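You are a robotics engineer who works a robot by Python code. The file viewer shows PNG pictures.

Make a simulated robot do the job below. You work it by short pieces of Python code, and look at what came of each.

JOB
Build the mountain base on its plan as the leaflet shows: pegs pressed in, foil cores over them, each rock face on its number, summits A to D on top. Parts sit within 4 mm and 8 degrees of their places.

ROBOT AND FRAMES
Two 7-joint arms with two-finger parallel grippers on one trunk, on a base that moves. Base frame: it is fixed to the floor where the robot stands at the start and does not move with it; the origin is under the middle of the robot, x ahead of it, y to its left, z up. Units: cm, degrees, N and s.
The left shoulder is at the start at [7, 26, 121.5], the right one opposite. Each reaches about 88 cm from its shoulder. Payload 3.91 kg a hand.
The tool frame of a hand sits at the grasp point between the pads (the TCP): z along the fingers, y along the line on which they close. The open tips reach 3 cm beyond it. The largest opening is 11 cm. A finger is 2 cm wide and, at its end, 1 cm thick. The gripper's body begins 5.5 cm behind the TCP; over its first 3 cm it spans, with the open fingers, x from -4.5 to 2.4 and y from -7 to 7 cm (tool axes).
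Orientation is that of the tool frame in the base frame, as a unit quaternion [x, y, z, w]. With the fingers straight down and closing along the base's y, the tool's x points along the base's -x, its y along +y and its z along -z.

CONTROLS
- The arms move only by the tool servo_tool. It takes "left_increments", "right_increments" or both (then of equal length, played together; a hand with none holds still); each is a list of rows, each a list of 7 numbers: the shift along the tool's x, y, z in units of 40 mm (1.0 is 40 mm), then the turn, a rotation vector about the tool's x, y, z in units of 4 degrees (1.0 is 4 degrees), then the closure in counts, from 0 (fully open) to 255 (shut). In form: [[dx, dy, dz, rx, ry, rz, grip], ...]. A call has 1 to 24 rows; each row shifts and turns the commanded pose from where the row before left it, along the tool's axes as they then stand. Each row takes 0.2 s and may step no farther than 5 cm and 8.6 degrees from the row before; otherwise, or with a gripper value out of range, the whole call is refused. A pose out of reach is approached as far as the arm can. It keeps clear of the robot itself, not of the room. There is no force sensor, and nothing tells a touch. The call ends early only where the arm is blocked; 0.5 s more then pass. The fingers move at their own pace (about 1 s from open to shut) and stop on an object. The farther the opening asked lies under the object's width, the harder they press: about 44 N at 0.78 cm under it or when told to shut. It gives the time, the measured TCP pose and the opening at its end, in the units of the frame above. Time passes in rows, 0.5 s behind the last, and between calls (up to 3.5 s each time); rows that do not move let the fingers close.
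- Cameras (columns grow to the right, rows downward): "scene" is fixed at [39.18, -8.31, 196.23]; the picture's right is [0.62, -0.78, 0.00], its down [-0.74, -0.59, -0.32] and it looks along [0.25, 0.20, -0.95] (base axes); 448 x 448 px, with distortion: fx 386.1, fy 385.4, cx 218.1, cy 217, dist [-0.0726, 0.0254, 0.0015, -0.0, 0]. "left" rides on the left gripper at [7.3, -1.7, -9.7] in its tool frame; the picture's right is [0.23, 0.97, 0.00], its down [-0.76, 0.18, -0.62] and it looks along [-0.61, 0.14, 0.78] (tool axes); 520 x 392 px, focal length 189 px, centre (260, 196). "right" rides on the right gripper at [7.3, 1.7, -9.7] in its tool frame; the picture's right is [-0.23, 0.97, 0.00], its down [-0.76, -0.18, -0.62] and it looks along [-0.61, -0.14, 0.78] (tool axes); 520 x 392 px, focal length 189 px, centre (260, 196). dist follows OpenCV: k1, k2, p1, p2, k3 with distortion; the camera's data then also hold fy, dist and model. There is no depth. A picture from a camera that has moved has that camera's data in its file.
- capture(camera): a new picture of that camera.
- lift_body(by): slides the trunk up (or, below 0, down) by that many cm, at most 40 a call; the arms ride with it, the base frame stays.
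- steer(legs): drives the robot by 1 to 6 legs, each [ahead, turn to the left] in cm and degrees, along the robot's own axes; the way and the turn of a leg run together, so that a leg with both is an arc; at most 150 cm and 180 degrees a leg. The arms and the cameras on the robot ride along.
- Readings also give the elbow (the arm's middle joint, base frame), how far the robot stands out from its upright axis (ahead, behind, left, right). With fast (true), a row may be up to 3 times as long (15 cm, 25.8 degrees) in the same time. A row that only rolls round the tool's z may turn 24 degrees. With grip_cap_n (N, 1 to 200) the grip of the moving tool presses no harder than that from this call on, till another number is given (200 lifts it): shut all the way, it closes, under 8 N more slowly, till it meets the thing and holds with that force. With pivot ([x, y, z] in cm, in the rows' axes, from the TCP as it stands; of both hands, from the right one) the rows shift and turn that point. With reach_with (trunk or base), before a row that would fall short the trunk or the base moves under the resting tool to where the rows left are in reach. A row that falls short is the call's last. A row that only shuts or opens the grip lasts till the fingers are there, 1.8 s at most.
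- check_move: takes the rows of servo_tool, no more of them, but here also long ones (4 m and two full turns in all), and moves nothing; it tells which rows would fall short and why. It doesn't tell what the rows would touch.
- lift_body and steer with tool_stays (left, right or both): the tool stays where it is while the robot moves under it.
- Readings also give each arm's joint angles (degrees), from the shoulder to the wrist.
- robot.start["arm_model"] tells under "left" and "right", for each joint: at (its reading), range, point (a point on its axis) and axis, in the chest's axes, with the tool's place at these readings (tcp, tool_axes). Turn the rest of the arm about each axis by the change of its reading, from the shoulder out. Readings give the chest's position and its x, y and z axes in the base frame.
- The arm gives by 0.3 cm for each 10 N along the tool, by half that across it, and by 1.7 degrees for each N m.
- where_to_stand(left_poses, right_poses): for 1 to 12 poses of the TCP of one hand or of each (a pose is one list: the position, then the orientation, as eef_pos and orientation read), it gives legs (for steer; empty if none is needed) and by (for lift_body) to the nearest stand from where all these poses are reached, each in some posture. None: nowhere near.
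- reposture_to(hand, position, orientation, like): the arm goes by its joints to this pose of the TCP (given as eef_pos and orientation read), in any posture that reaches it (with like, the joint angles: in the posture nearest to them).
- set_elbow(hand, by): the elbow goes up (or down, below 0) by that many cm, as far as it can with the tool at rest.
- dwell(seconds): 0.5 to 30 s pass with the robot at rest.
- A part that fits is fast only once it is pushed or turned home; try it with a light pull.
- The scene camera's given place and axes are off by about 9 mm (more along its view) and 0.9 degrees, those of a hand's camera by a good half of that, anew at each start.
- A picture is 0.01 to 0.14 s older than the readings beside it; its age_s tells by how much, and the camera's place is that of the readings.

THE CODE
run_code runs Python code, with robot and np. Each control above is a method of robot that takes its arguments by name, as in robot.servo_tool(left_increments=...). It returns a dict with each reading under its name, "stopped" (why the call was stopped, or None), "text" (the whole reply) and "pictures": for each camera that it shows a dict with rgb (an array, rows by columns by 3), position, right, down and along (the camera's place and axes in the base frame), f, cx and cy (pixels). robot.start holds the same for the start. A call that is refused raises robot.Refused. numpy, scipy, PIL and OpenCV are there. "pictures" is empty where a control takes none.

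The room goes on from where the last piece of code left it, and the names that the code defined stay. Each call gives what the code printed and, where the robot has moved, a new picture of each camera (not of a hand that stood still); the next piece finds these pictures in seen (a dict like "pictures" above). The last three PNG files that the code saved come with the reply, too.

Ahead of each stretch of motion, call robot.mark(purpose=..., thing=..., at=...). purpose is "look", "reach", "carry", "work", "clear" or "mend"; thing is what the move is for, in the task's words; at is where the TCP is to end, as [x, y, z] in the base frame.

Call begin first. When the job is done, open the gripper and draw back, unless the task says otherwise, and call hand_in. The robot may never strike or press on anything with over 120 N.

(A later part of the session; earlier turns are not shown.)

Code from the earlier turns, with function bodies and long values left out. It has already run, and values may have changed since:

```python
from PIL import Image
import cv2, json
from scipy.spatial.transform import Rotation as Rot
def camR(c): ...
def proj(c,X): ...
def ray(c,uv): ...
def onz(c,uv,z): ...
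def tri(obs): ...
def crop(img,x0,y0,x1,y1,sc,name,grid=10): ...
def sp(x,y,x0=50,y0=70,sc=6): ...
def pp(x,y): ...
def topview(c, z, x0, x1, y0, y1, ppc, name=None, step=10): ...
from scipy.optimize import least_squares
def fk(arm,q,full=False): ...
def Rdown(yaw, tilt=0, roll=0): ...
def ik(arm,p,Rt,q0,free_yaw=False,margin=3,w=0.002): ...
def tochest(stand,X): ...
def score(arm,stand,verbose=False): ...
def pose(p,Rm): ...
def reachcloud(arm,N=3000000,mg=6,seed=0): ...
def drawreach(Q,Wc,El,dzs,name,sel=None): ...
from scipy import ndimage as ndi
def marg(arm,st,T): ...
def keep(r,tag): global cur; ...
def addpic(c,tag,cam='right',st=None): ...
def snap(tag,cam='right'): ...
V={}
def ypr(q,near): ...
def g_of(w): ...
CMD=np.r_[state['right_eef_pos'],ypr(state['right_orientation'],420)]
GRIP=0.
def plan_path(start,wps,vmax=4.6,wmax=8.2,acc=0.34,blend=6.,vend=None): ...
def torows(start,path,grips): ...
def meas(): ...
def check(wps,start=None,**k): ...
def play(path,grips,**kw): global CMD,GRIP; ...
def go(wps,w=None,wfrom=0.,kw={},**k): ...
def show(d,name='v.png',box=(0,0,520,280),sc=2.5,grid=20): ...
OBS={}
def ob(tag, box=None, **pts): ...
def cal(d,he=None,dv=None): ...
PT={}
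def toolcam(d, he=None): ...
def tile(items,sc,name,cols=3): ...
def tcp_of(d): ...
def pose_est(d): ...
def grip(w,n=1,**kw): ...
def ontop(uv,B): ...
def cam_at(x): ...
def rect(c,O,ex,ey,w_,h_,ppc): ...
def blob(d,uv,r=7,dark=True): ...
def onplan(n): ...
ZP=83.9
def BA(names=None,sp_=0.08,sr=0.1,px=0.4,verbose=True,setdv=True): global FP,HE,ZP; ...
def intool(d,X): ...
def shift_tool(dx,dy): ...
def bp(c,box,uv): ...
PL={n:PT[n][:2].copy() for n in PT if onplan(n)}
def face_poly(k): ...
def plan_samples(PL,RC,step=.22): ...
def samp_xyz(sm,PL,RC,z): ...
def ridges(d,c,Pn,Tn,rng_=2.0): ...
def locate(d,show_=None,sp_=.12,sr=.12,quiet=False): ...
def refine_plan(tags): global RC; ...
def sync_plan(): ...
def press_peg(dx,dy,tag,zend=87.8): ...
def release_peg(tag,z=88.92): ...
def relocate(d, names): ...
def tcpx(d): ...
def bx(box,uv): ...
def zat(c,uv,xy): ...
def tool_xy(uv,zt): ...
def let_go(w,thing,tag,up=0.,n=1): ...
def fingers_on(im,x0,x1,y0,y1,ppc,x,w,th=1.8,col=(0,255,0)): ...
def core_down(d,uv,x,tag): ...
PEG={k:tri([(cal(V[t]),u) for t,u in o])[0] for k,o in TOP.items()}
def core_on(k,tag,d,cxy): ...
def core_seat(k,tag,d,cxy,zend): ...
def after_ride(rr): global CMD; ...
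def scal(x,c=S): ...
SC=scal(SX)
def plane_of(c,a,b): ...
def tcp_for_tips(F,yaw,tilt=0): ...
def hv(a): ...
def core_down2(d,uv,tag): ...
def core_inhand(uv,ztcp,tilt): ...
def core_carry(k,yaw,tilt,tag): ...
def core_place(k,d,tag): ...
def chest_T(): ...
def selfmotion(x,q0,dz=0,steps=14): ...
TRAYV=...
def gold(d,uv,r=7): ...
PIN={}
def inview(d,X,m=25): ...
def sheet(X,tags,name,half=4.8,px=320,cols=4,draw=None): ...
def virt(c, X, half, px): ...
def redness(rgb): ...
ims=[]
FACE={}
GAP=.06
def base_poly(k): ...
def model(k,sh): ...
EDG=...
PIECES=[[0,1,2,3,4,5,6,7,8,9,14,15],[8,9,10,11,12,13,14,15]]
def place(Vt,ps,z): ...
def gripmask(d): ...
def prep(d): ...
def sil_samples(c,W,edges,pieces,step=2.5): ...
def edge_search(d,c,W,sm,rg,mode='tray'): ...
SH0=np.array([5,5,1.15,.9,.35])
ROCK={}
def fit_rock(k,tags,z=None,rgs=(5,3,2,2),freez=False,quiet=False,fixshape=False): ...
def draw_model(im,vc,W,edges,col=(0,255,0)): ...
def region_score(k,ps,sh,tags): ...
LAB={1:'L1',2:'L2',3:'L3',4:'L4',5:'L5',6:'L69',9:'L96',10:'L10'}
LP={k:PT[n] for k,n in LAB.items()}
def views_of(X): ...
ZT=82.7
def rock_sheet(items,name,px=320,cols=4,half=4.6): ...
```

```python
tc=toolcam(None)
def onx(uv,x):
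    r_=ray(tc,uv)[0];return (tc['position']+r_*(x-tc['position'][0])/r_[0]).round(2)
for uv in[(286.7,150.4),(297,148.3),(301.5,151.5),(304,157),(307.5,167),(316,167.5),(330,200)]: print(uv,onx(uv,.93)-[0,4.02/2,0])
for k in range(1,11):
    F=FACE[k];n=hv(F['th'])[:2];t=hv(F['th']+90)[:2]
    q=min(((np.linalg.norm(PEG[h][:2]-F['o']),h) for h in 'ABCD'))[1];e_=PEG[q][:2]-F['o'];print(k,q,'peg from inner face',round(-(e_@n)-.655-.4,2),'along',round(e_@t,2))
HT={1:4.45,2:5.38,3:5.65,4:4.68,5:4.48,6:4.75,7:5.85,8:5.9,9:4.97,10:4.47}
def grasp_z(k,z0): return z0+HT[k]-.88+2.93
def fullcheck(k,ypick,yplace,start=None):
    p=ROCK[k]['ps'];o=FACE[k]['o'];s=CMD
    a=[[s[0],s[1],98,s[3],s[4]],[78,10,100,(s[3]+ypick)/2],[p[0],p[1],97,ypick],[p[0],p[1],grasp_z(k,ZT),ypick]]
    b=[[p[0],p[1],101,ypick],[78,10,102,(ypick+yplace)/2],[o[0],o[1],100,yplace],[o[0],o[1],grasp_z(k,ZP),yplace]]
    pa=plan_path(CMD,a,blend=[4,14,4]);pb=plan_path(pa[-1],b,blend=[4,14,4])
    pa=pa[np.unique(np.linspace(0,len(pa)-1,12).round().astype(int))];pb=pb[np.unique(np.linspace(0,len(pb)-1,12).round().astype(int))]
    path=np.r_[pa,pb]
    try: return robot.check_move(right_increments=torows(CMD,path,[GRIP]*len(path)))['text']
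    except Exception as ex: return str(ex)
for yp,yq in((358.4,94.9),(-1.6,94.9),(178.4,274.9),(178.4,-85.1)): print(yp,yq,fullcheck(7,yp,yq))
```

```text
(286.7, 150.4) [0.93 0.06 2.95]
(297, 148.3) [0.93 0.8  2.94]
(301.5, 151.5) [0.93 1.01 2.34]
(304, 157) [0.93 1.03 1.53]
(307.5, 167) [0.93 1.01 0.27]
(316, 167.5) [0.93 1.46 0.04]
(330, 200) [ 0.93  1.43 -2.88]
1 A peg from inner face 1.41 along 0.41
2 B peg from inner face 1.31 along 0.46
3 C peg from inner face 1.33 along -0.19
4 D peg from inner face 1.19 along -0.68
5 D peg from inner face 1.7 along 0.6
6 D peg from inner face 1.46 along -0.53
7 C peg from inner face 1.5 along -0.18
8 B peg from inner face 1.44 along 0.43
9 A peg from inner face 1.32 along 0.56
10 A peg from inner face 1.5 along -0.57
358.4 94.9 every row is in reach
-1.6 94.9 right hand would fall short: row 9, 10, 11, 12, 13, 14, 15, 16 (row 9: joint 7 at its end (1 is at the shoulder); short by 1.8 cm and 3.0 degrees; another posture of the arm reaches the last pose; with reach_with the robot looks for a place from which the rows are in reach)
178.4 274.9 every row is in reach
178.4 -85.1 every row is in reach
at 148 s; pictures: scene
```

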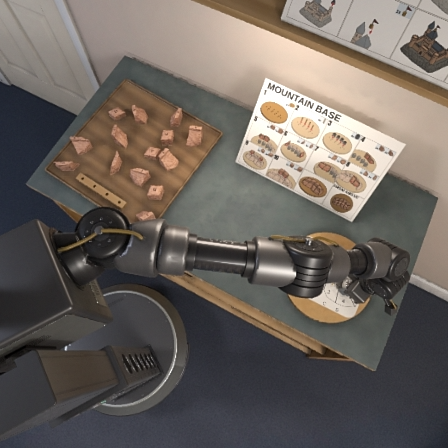

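```python
print('place 274.9');selfmotion([79.84,-23.1,91.9,274.9,0,0],[85,130,-125,60,-55,25,-170],steps=6)
print('pick 358.4');selfmotion([76.2,41.6,90.6,358.4,0,0],[85,70,-105,110,-70,0,-170],steps=6)
```

```text
place 274.9
[  54.  122. -147.   73.   -2.   35. -146.] elbow [ 66.4  -8.  134.5] margin 0.0
[  58.  124. -143.   73.  -11.   34. -151.] elbow [ 65.3  -9.  134.3] margin 4.0
[  61.  126. -139.   72.  -20.   34. -157.] elbow [ 64.1  -9.9 133.9] margin 8.0
[  65.  128. -135.   71.  -28.   32. -163.] elbow [ 63.  -10.9 133.1] margin 9.0
[  69.  130. -131.   70.  -37.   30. -169.] elbow [ 62.  -11.7 132.1] margin 3.0
[  73.  132. -127.   68.  -45.   28. -174.] elbow [ 61.1 -12.4 130.9] margin -2.0
[  77.  133. -123.   66.  -53.   24. -180.] elbow [ 60.4 -13.1 129.5] margin -8.0
[  82.  134. -119.   64.  -60.   20. -185.] elbow [ 59.7 -13.5 127.9] margin -13.0
[  86.  135. -115.   61.  -67.   15. -190.] elbow [ 59.2 -13.8 126.3] margin -18.0
[  90.  136. -110.   58.  -73.   10. -194.] elbow [ 58.8 -14.  124.6] margin -22.0
[  95.  136. -105.   55.  -79.    3. -199.] elbow [ 58.6 -14.  123. ] margin -27.0
[  99.  137. -100.   53.  -83.   -3. -202.] elbow [ 58.6 -13.9 121.5] margin -30.0
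[  99.  137. -100.   53.  -83.   -3. -202.] elbow [ 58.6 -13.9 121.5] margin -30.0
pick 358.4
[ 120.   59. -159.  113.  -46.   -1. -158.] elbow [ 79.5  25.1 133.6] margin -12.0
[ 117.   63. -151.  113.  -52.   -2. -159.] elbow [ 80.   23.6 131.8] margin -4.0
[ 112.   66. -142.  112.  -57.   -3. -160.] elbow [ 80.4  22.4 130. ] margin 5.0
[ 106.   68. -133.  112.  -62.   -4. -162.] elbow [ 80.5  21.5 128.4] margin 10.0
[ 100.   70. -124.  112.  -66.   -5. -162.] elbow [ 80.6  20.8 126.9] margin 10.0
[  94.   71. -114.  111.  -70.   -6. -163.] elbow [ 80.6  20.2 125.5] margin 9.0
[  87.   72. -105.  111.  -73.   -7. -164.] elbow [ 80.6  19.8 124.3] margin 8.0
[  80.   72.  -96.  111.  -77.   -8. -164.] elbow [ 80.5  19.4 123.1] margin 7.0
[  73.   72.  -87.  110.  -80.   -9. -165.] elbow [ 80.4  19.1 121.8] margin 4.0
[  66.   72.  -78.  110.  -83.  -10. -165.] elbow [ 80.2  18.9 120.6] margin 1.0
[  60.   71.  -68.  110.  -86.  -11. -166.] elbow [ 80.   18.7 119.3] margin -2.0
[  53.   70.  -59.  109.  -90.  -13. -166.] elbow [ 79.8  18.6 117.9] margin -6.0
[  47.   69.  -50.  109.  -94.  -14. -167.] elbow [ 79.4  18.6 116.4] margin -10.0
at 148 s; pictures: none, as the robot has not moved
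```

```python
p=ROCK[7]['ps'];yp=358.4
robot.mark(purpose='reach',thing='rock face 7',at=[float(p[0]),float(p[1]),grasp_z(7,ZT)])
wp=[[CMD[0],CMD[1],96.5,CMD[3]+5,8],[78,6,100,195,2],[76,33,98,318,0]]
c=check(wp+[[p[0],p[1],96,yp],[p[0],p[1],90.6,yp]],blend=[3,14,4,3]);print(c);assert 'every' in c
go(wp,w=3.6,wfrom=.3,blend=[3,14])
d=snap('q1');ROCK[7]['tags'].append('q1');ROCK[7]['sh'][:2]=5.85
fit_rock(7,ROCK[7]['tags'],rgs=(4,3,2));rock_sheet([(7,'q1'),(7,'k1')],'v.png',500,2)
```

```text
every row is in reach
t 156.2 rows 32 at [ 76.1   33.01  97.99 317.91  -0.26  -0.02] err [ 0.1   0.01 -0.01 -0.09 -0.26 -0.02] w 3.56 J [-20.0, 102.5, 3.9, 125.7, -69.6, 0.3, -123.0] chest z 125.93
7 pose [ 76.18  41.57 268.36] sd [0.03 0.04 0.36] shape [6.11 5.18 1.28 0.94 0.39] z 82.7 0.01 n {'stand1': 14, 'a1': 26, 'k1': 32, 'k2': 44, 'k3a': 40, 'q1': 60} rms 0.48
at 156 s; pictures: scene, right, v.png
```

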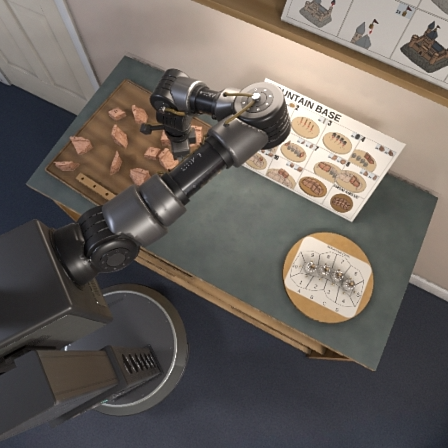

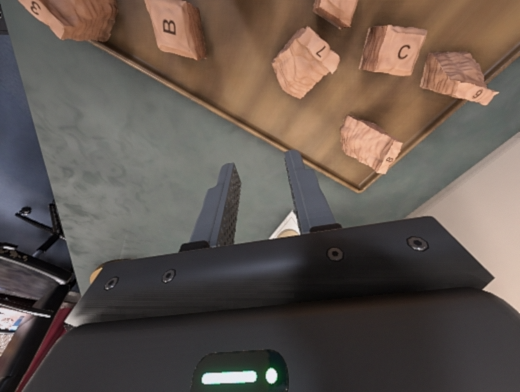

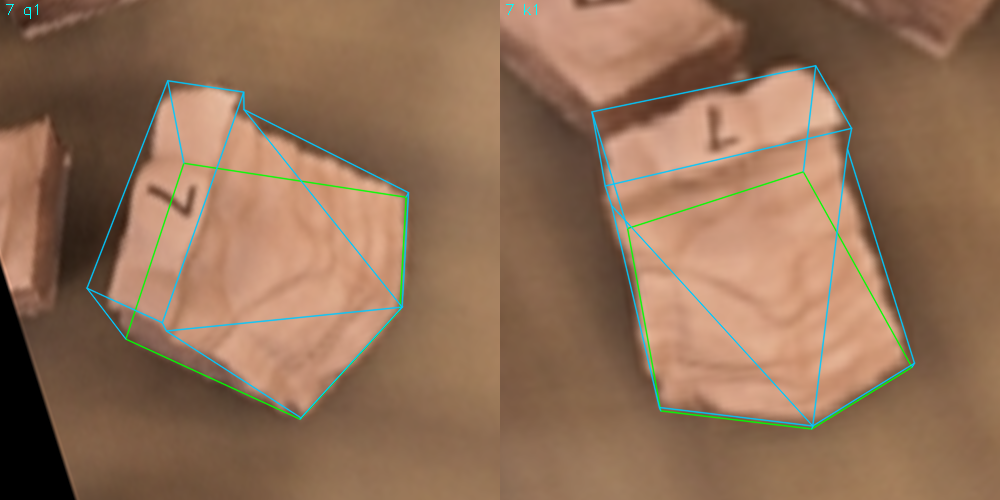

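```python
show(V['q1'],'v.png',(260,0,520,180),5,10)
tile([(V['k1']['rgb'],220,80,70,80),(V['a1']['rgb'],205,165,70,80)],9,'v2.png',2)
```

```text
at 156 s; pictures: v.png, v2.png
```

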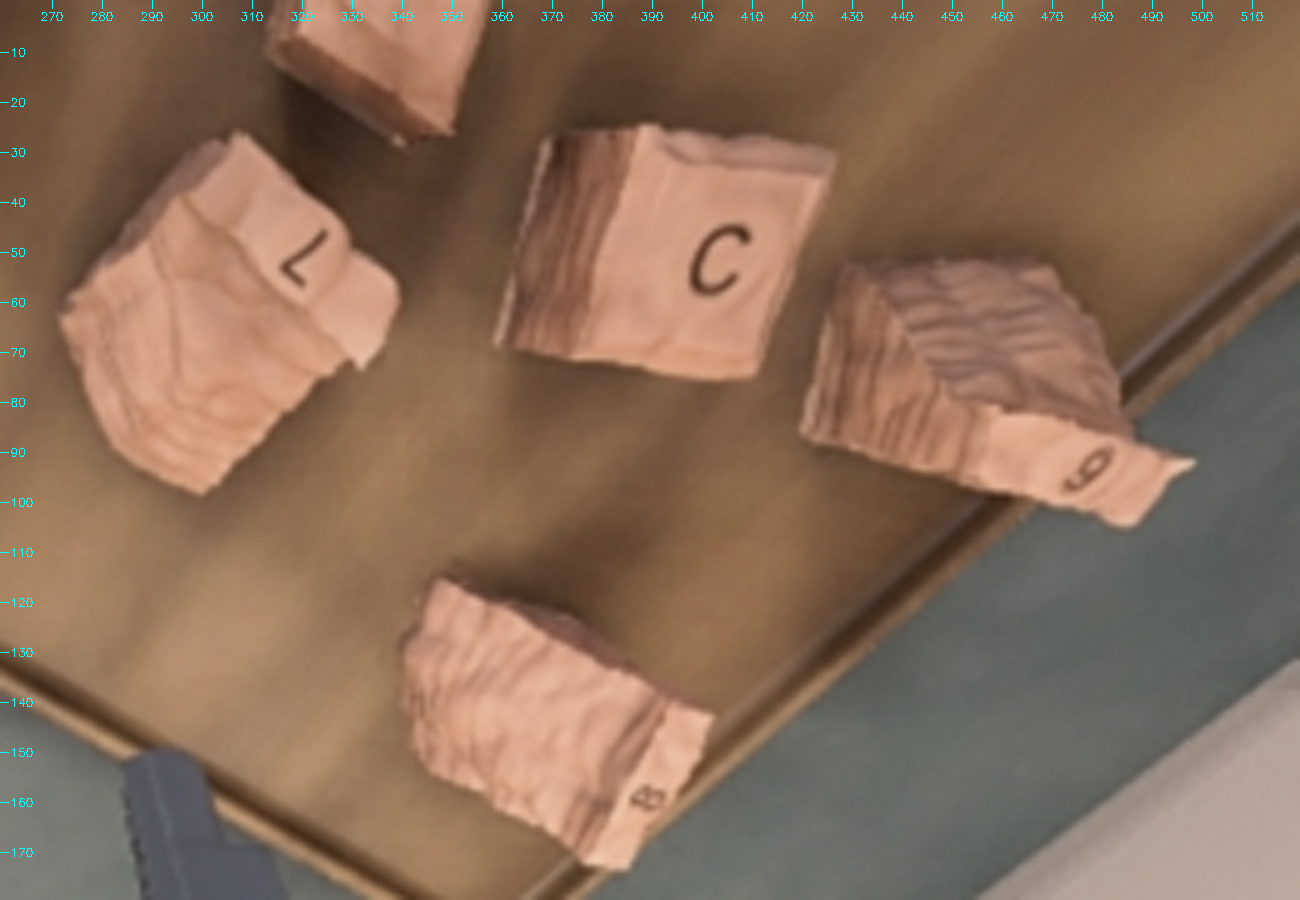

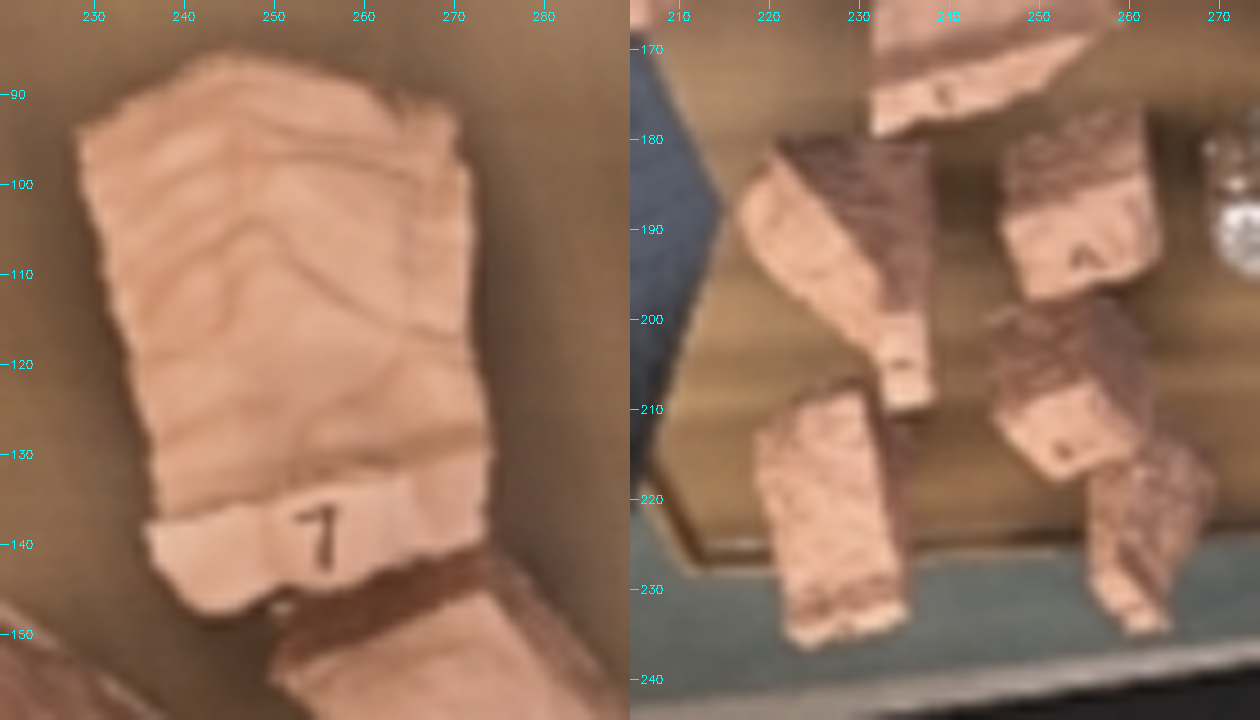

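```python
ob('q1',(260,0,5),L7=(301,255),L8=(647,797),L96=(1088,470),C=(719,260))
ob('k1',(220,80,9),L7=(319,537));ob('a1',(205,165,9),L7=(272,364),L8=(218,629),A=(455,258),C=(436,452))
print(relocate(V['q1'],['L96','C']).round(2))
for n in('L7','L8'): X,e=tri([(cal(V[t]),u) for t,u in OBS[n].items()]);PT[n]=X;print(n,X.round(2),round(X[2]-ZT,2),e)
for nm,o in dict(a_in=[('q1',bx((260,0,5),(238,131))),('k1',bx((220,80,9),(487,542))),('a1',bx((205,165,9),(296,314)))],b_out=[('q1',bx((260,0,5),(361,371))),('k1',bx((220,80,9),(144,524))),('a1',bx((205,165,9),(254,409)))]).items():
    X,e=tri([(cal(V[t]),u) for t,u in o]);print(nm,X.round(2),round(X[2]-ZT,2),e)
ROCK[8]['tags'].append('q1');fit_rock(8,ROCK[8]['tags'],rgs=(3,2,2))
ROCK[9]['tags'].append('q1');fit_rock(9,ROCK[9]['tags'],rgs=(3,2,2))
```

```text
[ 76.12  33.12  98.1  317.88  -0.32  -0.02]
L7 [76.14 41.53 88.16] 5.46 [array([ 0.2, -0.1]), array([0.2, 0.3]), array([ 0., -0.])]
L8 [89.2  39.08 88.95] 6.25 [array([0.5, 0.5]), array([0.2, 0.4]), array([-0.2, -0.2])]
a_in [74.25 42.13 88.  ] 5.3 [array([ 0.7, -0.5]), array([0.1, 0.2]), array([-0.3, -0.1])]
b_out [78.13 40.95 88.17] 5.47 [array([-0.5,  0.4]), array([-0.1,  0.4]), array([ 0., -0.])]
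8 pose [ 89.55  39.02 208.42] sd [0.06 0.04 0.6 ] shape [6.19 5.83 1.01 1.01 0.34] z 82.7 0.01 n {'stand1': 22, 'a1': 27, 'k1': 57, 'q1': 63} rms 0.57
9 pose [ 90.88  47.84 112.88] sd [0.04 0.03 0.24] shape [4.78 5.02 1.21 1.07 0.31] z 82.7 0.01 n {'a1': 17, 'k1': 27, 'k2': 103, 'k3a': 81, 'm1': 65, 'm2': 87, 'm3a': 72, 'q1': 121} rms 0.45
at 156 s; pictures: none, as the robot has not moved
```

```python
HT[7]=5.38;HT[8]=6.05;ROCK[7]['sh'][:2]=5.38
def hover_z(k): return ZT+HT[k]+1.0+2.93
def view_fit(k,tag,z=None,freez=False,rgs=(4,2.5,2,1.5)):
    # the rock's pose from one view alone, in that view's own frame
    R_=ROCK[k];keep_=R_['ps'].copy();d=V[tag];prep(d);c=cal(d);x=np.r_[R_['ps'],ZT if z is None else z];x0=x.copy();Vt=model(k,R_['sh'])
    for rg in rgs:
        W=place(Vt,x[:3],x[3]);sm=sil_samples(c,W,EDG,PIECES,1.5);ok,m,sg=edge_search(d,c,W,sm,rg);sm,m,sg=sm[ok],m[ok],sg[ok]
        def f(y):
            W=place(Vt,y[:3],y[3]);X=W[sm[:,0].astype(int)]*(1-sm[:,2:3])+W[sm[:,1].astype(int)]*sm[:,2:3]
            return np.r_[(y-x0)/[1,1,8,.1 if freez else .03],((proj(c,X)-m)*sm[:,4:6]).sum(1)/sg/1.5]
        s=least_squares(f,x,loss='soft_l1');x=s.x
    sd=np.sqrt(np.diag(np.linalg.inv(s.jac.T@s.jac)));d['fitpts']=m
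    print('view fit',tag,x.round(2),'sd',sd.round(2),'n',len(sm),'vs before',(x-x0).round(2));return x
def overlay(items,name,box=(190,105,340,235),sc=4.3):
    ims=[]
    for tag,W,edges in items:
        d=V[tag];c=cal(d);x0,y0,x1,y1=box;im=cv2.resize(np.ascontiguousarray(d['rgb'][y0:y1,x0:x1]),None,fx=sc,fy=sc,interpolation=cv2.INTER_CUBIC)
        vc=dict(c);vc.update(f=c['f']*sc,cx=(c['cx']-x0+.5)*sc-.5,cy=(c['cy']-y0+.5)*sc-.5)
        if W is not None: draw_model(im,vc,W,edges)
        cv2.putText(im,tag,(4,14),0,.5,(0,255,255),1);ims.append(im)
    Image.fromarray(np.hstack(ims)).save(name)
BASE_E=[e_ for e_ in EDG if max(e_[:2])<5]+[(10,11,0),(11,12,0),(12,13,0),(13,10,0)]
p=ROCK[7]['ps']
go([[p[0],p[1],96,357],[p[0],p[1],hover_z(7),p[2]+90]],blend=4)
d=snap('q2');x=view_fit(7,'q2')
overlay([('q2',None,None),('q2',place(model(7,ROCK[7]['sh']),x[:3],x[3]),EDG)],'v.png',(190,95,340,225))
```

```text
t 158.3 rows 8 at [ 76.35  41.42  92.35 358.17  -0.23   0.23] err [ 0.17 -0.15  0.34 -0.2  -0.23  0.23] w 3.56 J [-55.5, 121.3, 18.2, 113.9, -45.9, 1.0, -157.1] chest z 125.93
view fit q2 [ 76.1   41.66 268.45  82.69] sd [0.03 0.02 0.81 0.03] n 103 vs before [-0.08  0.09  0.09 -0.01]
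at 158 s; pictures: scene, right, v.png
```

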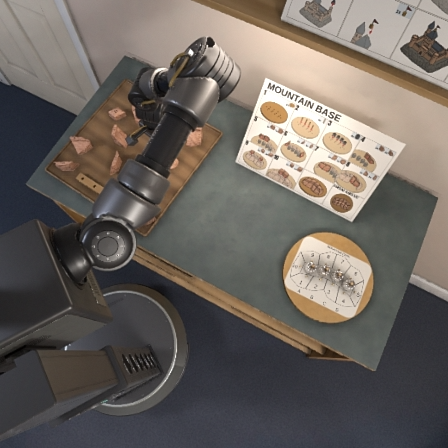

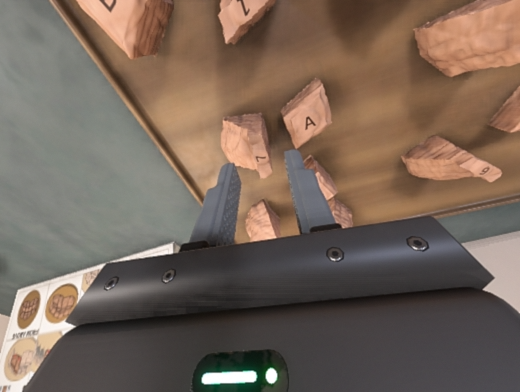

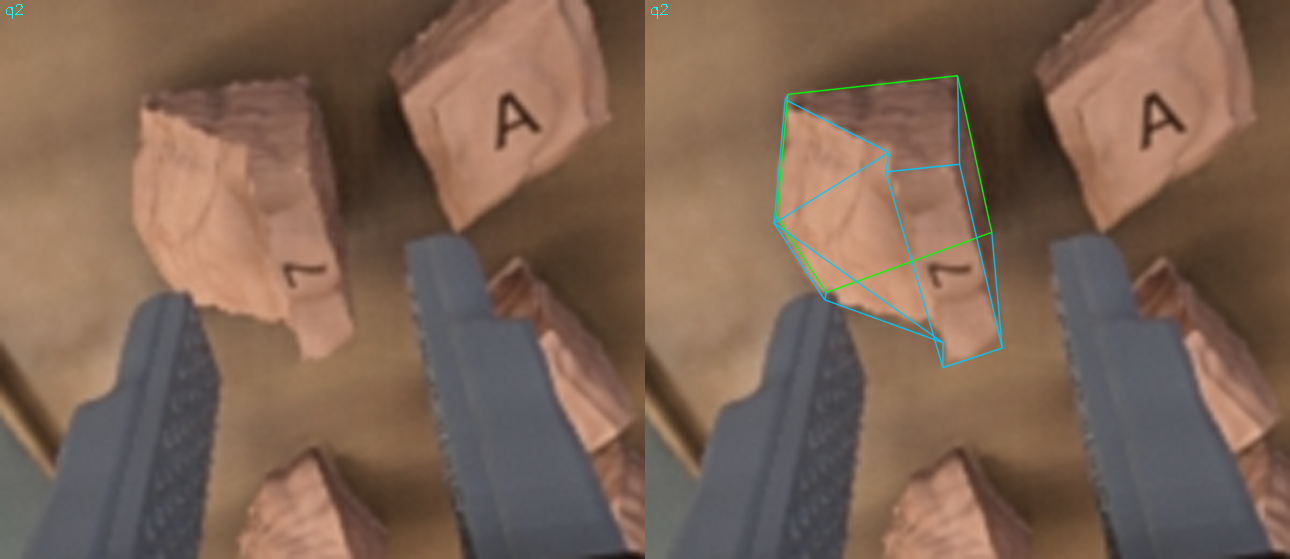

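```python
def rock_down(k,x,tag_prev,tag):
    me=tcpx(V[tag_prev]);yaw=x[2]+90+180*np.round((me[3]-x[2]-90)/180)
    t=np.r_[x[:2],grasp_z(k,x[3]),yaw,0,0];dx=t-me;dx[4:]*=.7;print('move',dx.round(2))
    go([CMD+dx],vmax=1.6)
    d=snap(tag);print('tcp',tcpx(d).round(2),'want',t.round(2));return d
o=FACE[7]['o'];p=ROCK[7]['ps']
print(check([[p[0],p[1],89.8,358.4],[p[0],p[1],98,358.4],[78,10,101,230],[o[0],o[1],100,95],[o[0],o[1],91.3,95]],blend=[.1,4,14,4]))
d=rock_down(7,x,'q2','q3');ROCK[7]['ps']=x[:3];x3=view_fit(7,'q3',freez=True)
overlay([('q3',None,None),('q3',place(model(7,ROCK[7]['sh']),x3[:3],x3[3]),EDG)],'v.png',(190,105,340,235))
```

```text
every row is in reach
move [-0.15 -0.06 -2.24  0.44  0.09 -0.15]
t 159.4 rows 4 at [ 76.08  41.31  89.97 358.62   0.23  -0.  ] err [ 0.05 -0.19  0.2  -0.18  0.14  0.15] w 3.56 J [-59.1, 123.1, 16.5, 113.3, -41.0, -1.4, -157.2] chest z 125.79
tcp [ 76.17  41.47  89.97 358.59   0.18  -0.09] want [ 76.1   41.66  90.12 358.45   0.     0.  ]
view fit q3 [ 76.26  41.53 268.48  82.62] sd [0.04 0.02 0.68 0.11] n 107 vs before [ 0.17 -0.13  0.03 -0.08]
at 159 s; pictures: scene, right, v.png
```

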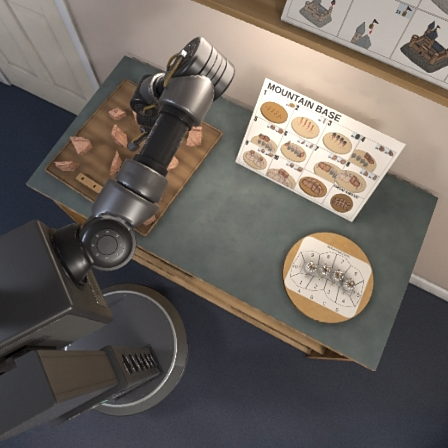

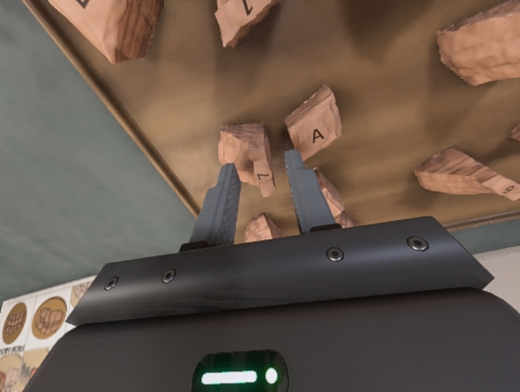

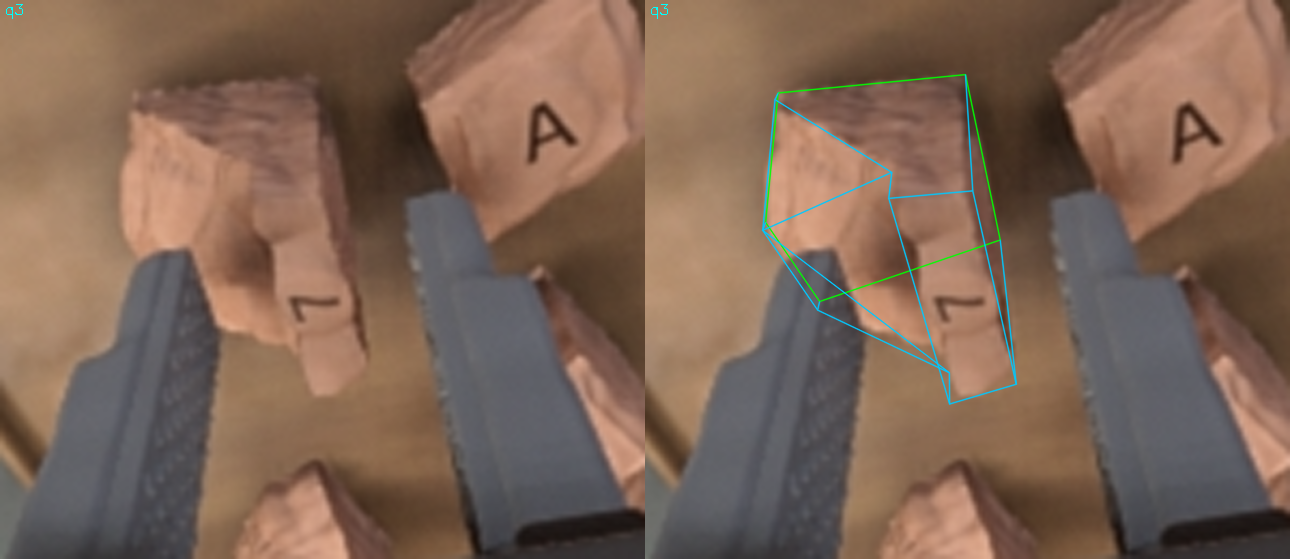

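```python
def rock_inhand(k,x,tag):
    p_,Rt=tcp_of(V[tag]);Rr=Rot.from_euler('z',x[2],degrees=True).as_matrix()
    IH[k]=(Rt.T@(np.r_[x[:2],x[3]]-p_),Rt.T@Rr);print('pin in tool',IH[k][0].round(2),'outward in tool',IH[k][1][:,0].round(3))
IH={}
grip(0,grip_cap_n=20)
d=snap('q4');ROCK[7]['ps']=x3[:3];x4=view_fit(7,'q4',z=x3[3]);rock_inhand(7,x3,'q3');rock_inhand(7,x4,'q4')
overlay([('q3',None,None),('q4',place(model(7,ROCK[7]['sh']),x4[:3],x4[3]),BASE_E)],'v.png',(205,110,315,215),6)
```

```text
t 161.5 rows 1 at [ 76.18  41.26  89.88 358.62   0.23  -0.  ] err [ 0.15 -0.24  0.11 -0.18  0.14  0.15] w 1.24 J [-59.3, 123.1, 16.5, 113.2, -40.9, -1.4, -157.2] chest z 125.79
view fit q4 [ 76.21  41.44 270.04  82.62] sd [0.03 0.02 0.92 0.03] n 83 vs before [-0.06 -0.09  1.56  0.  ]
pin in tool [-0.07  0.04  7.35] outward in tool [ 0.002 -1.    -0.002]
pin in tool [-0.03 -0.05  7.29] outward in tool [-0.025 -1.    -0.001]
at 162 s; pictures: scene, right, v.png
```

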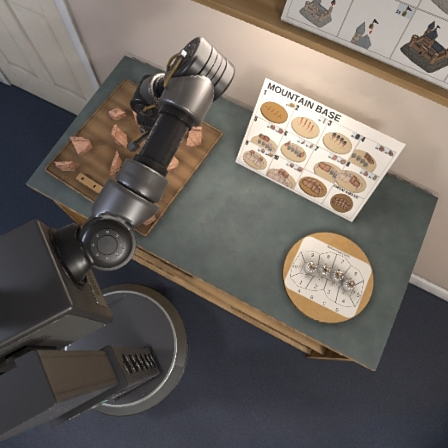

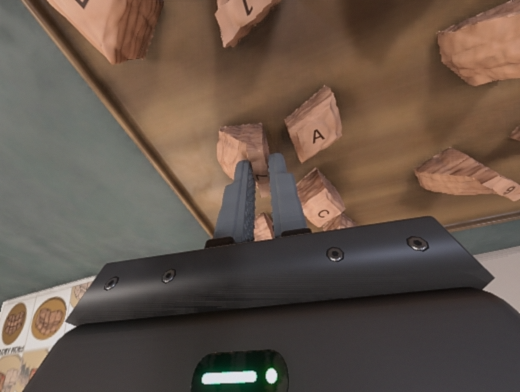

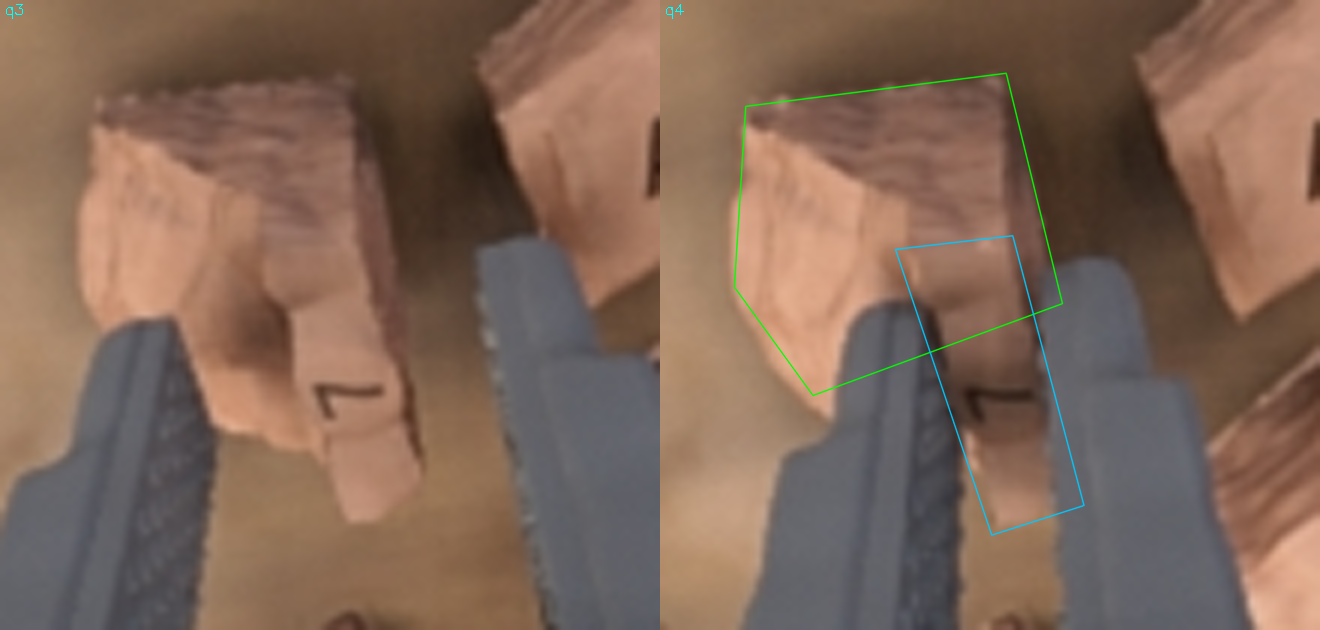

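```python
def tool_for(k,o,th,z):
    # tool pose that puts the held part's origin at (o,z), level, with its outward direction at heading th
    pt,Rr=IH[k];Rt=Rot.from_euler('z',th,degrees=True).as_matrix()@Rr.T
    return np.r_[np.r_[o,z]-Rt@pt,ypr(Rot.from_matrix(Rt).as_quat(),YAWP)]
def part_now(k,d):
    p_,Rt=tcp_of(d);pt,Rr=IH[k];Rw=Rt@Rr;o=p_+Rt@pt
    return o,np.degrees(np.arctan2(Rw[1,0],Rw[0,0])),Rw
def local(k,v):
    th=np.radians(FACE[k]['th']);return np.array([v[0]*np.cos(th)+v[1]*np.sin(th),-v[0]*np.sin(th)+v[1]*np.cos(th)])
def report(k,d):
    o,th,Rw=part_now(k,d);F=FACE[k]
    print('rock',k,'off (out,along)',local(k,o[:2]-F['o']).round(2),'above',round(o[2]-ZP,2),'turn',round((th-F['th']+180)%360-180,2),'lean',np.degrees(Rw[:2,2]).round(2))
    return o,th
def rock_carry(k,yaw,off,tag,h=1.3,via=(78,10),zt=99.5):
    global YAWP
    YAWP=yaw;F=FACE[k];o=F['o']+off[0]*hv(F['th'])[:2]+off[1]*hv(F['th']+90)[:2];t=tool_for(k,o,F['th'],ZP+h)
    robot.mark(purpose='carry',thing='rock face %d'%k,at=[float(v) for v in tool_for(k,F['o'],F['th'],ZP)[:3]])
    wp=[[CMD[0],CMD[1],zt,CMD[3],CMD[4],CMD[5]],[*via,zt+1.5,(CMD[3]+t[3])/2],[t[0],t[1],zt+1,*t[3:]],t]
    c=check(wp+[t-[0,0,h+.2,0,0,0]],blend=[3,14,2.5,.1]);print(c);assert 'every' in c
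    go(wp,blend=[3,14,2.5])
    d=snap(tag);locate(d);report(k,d);return d
def held_W(k,d):
    p_,Rt=tcp_of(d);pt,Rr=IH[k];return model(k,ROCK[k]['sh'])@(Rt@Rr).T+p_+Rt@pt
IH[7]=(np.array([-.05,-.03,7.32]),Rot.from_euler('z',-90.4,degrees=True).as_matrix()@np.diag([1,-1,-1.]));print(IH[7][1].round(3))
d=rock_carry(7,95,(.5,0),'q5')
overlay([('q4',None,None),('q5',held_W(7,d),BASE_E)],'v.png',(205,100,315,215),6)
```

```text
[[-0.007 -1.     0.   ]
 [-1.     0.007  0.   ]
 [ 0.     0.    -1.   ]]
every row is in reach
t 170.1 rows 38 at [ 80.56 -23.29  92.69  94.62  -0.07  -0.25] err [ 0.25 -0.18  0.07  0.11 -0.07 -0.25] w 1.23 J [70.2, 130.0, -128.2, 67.3, -42.4, 30.3, 8.2] chest z 125.79
q5 n 271 rms 0.05 dv [-0.04  0.07  0.01  0.07  0.02  0.09] tcp [ 80.35 -23.03  92.67  94.52  -0.11  -0.35] -cmd [ 0.03  0.09  0.05  0.01 -0.11 -0.35]
rock 7 off (out,along) [0.5  0.07] above 1.35 turn 0.01 lean [0.34 0.14]
at 170 s; pictures: scene, right, v.png
```

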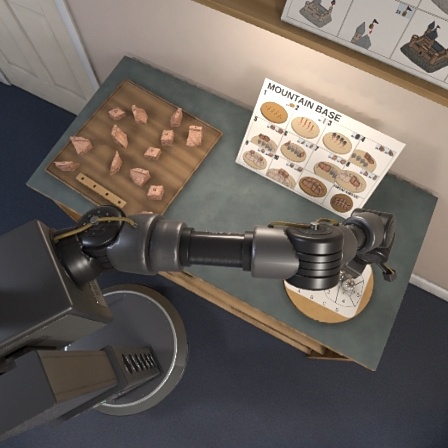

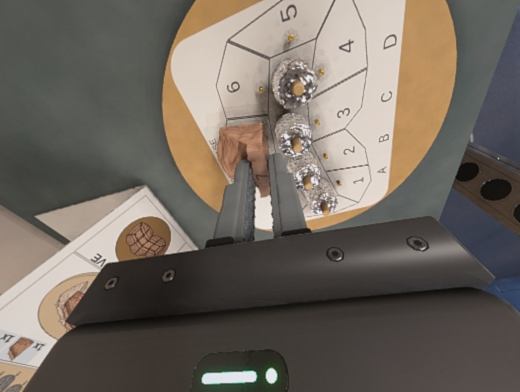

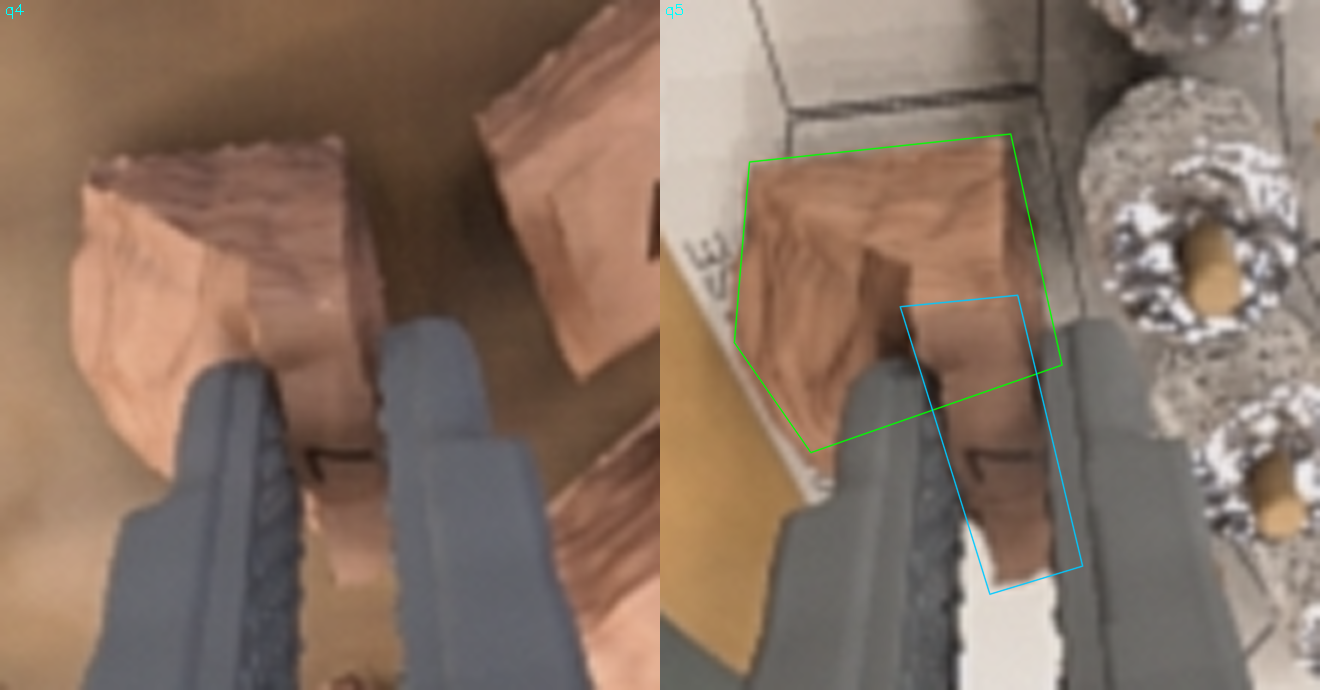

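```python
def rock_adjust(k,d,h,off=(0,0)):
    F=FACE[k];o,th,Rw=part_now(k,d);want=F['o']+off[0]*hv(F['th'])[:2]+off[1]*hv(F['th']+90)[:2]
    t=tool_for(k,want,F['th'],ZP+h);me=tcpx(d);dx=t-me
    # leave small leans alone, but keep the part's origin on the target
    dx[4:]=np.where(abs(dx[4:])>.45,dx[4:],0);dx[3]=dx[3] if abs(dx[3])>.3 else 0
    Rn=Rdown(*(me[3:]+dx[3:]));dx[:3]=np.r_[want,ZP+h]-Rn@IH[k][0]-me[:3]
    return CMD+dx
x=rock_adjust(7,V['q5'],.9)
play(np.array([(CMD+x)/2,x]),[255]*2)
d=snap('q6');locate(d);report(7,d)
overlay([('q6',None,None),('q6',held_W(7,d),BASE_E)],'v.png',(205,100,315,215),6)
```

```text
t 170.9 rows 2 at [ 79.88 -23.31  92.11  94.62  -0.15  -0.33] err [ 0.05 -0.08 -0.06  0.11 -0.15 -0.33] w 1.23 J [70.9, 130.7, -128.9, 68.1, -42.0, 29.4, 8.1] chest z 125.79
q6 n 267 rms 0.05 dv [-0.21  0.15 -0.   -0.05  0.03  0.06] tcp [ 79.76 -23.14  92.14  94.55  -0.12  -0.42] -cmd [-0.07  0.09 -0.03  0.03 -0.12 -0.42]
rock 7 off (out,along) [-0.11  0.01] above 0.82 turn 0.03 lean [0.41 0.15]
at 171 s; pictures: scene, right, v.png
```

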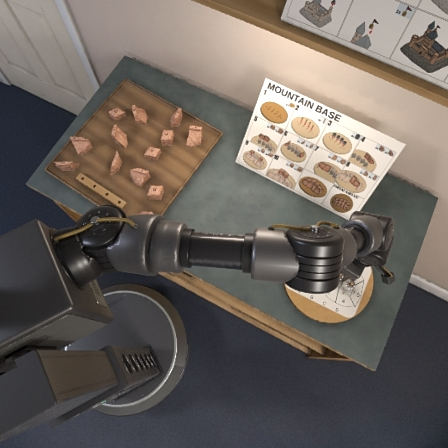

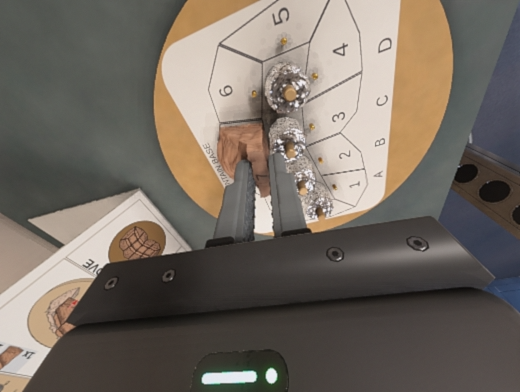

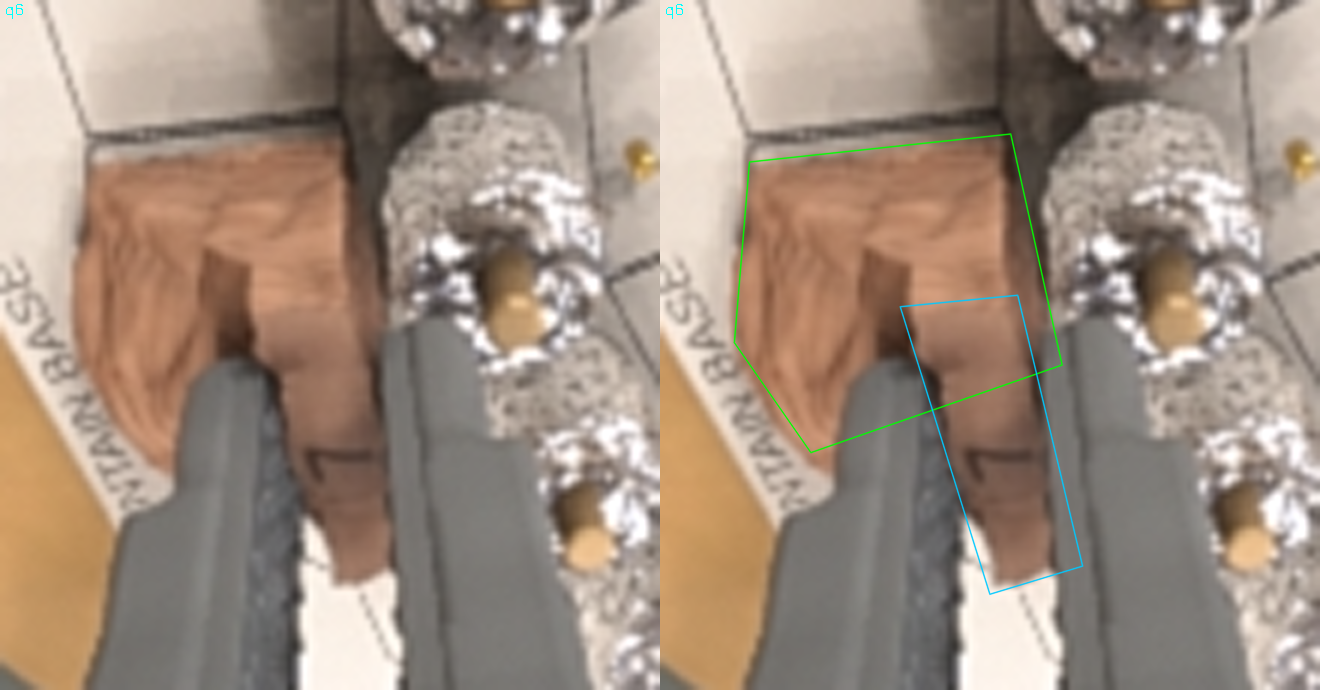

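```python
def rock_set(k,d,tag,over=.15,gain=.8,off=(0,0)):
    x=rock_adjust(k,d,-over,off);x[:2]=CMD[:2]+gain*(x[:2]-CMD[:2]);z0=CMD[2]
    play(np.array([np.r_[x[:2],z0+(x[2]-z0)*f_,x[3:]] for f_ in(.1,.4,.75,1.)]),[255]*4)
    d=snap(tag);locate(d);report(k,d)
    overlay([(tag,None,None),(tag,held_W(k,d),BASE_E)],'v.png',(205,100,315,215),6);return d
rock_set(7,V['q6'],'q7');
```

```text
t 172.0 rows 4 at [ 80.03 -23.27  91.21  94.62   0.09  -0.24] err [ 0.11 -0.04  0.01  0.1   0.09 -0.24] w 1.23 J [72.6, 130.0, -130.5, 66.9, -41.6, 29.3, 7.8] chest z 125.79
q7 n 267 rms 0.05 dv [-0.07  0.12  0.    0.17 -0.01  0.16] tcp [ 79.87 -23.15  91.18  94.54  -0.08  -0.49] -cmd [-0.04  0.08 -0.02  0.03 -0.08 -0.49]
rock 7 off (out,along) [-0.01 -0.  ] above -0.14 turn 0.03 lean [0.49 0.12]
at 172 s; pictures: scene, right, v.png
```

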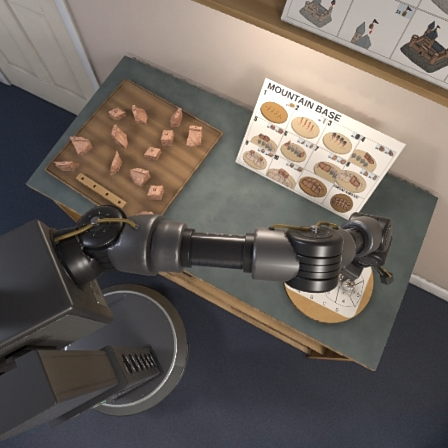

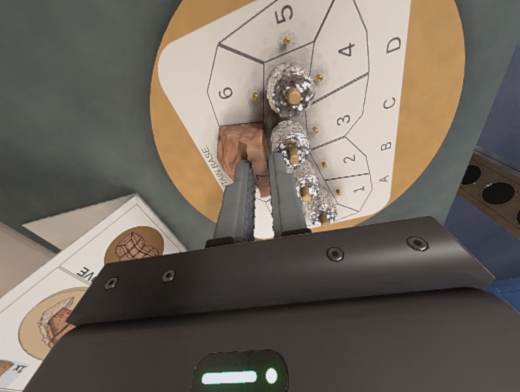

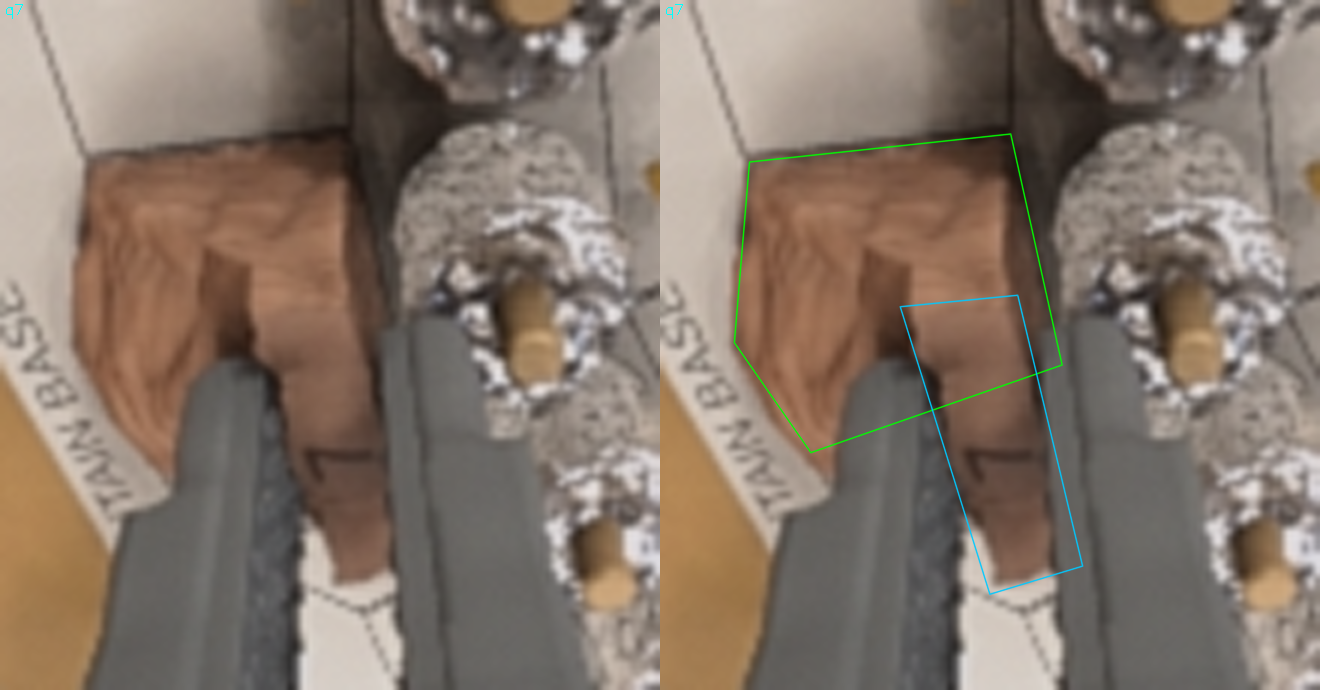

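```python
play(np.array([CMD-[0,0,.25,0,0,0]]),[255])
d=snap('q8');locate(d);report(7,d)
overlay([('q7',None,None),('q8',None,None)],'v.png',(205,100,315,215),6)
```

```text
t 172.6 rows 1 at [ 79.99 -23.29  91.19  94.46   0.08  -0.08] err [ 0.07 -0.06  0.24 -0.06  0.08 -0.08] w 1.23 J [72.9, 129.9, -130.9, 66.4, -41.5, 29.6, 7.7] chest z 125.74
q8 n 265 rms 0.05 dv [-0.07  0.17  0.09  0.03  0.11  0.05] tcp [ 79.82 -23.17  91.17  94.54   0.06  -0.2 ] -cmd [-0.1   0.06  0.22  0.02  0.06 -0.2 ]
rock 7 off (out,along) [-0.02 -0.01] above -0.15 turn 0.02 lean [ 0.21 -0.05]
at 173 s; pictures: scene, v.png
```

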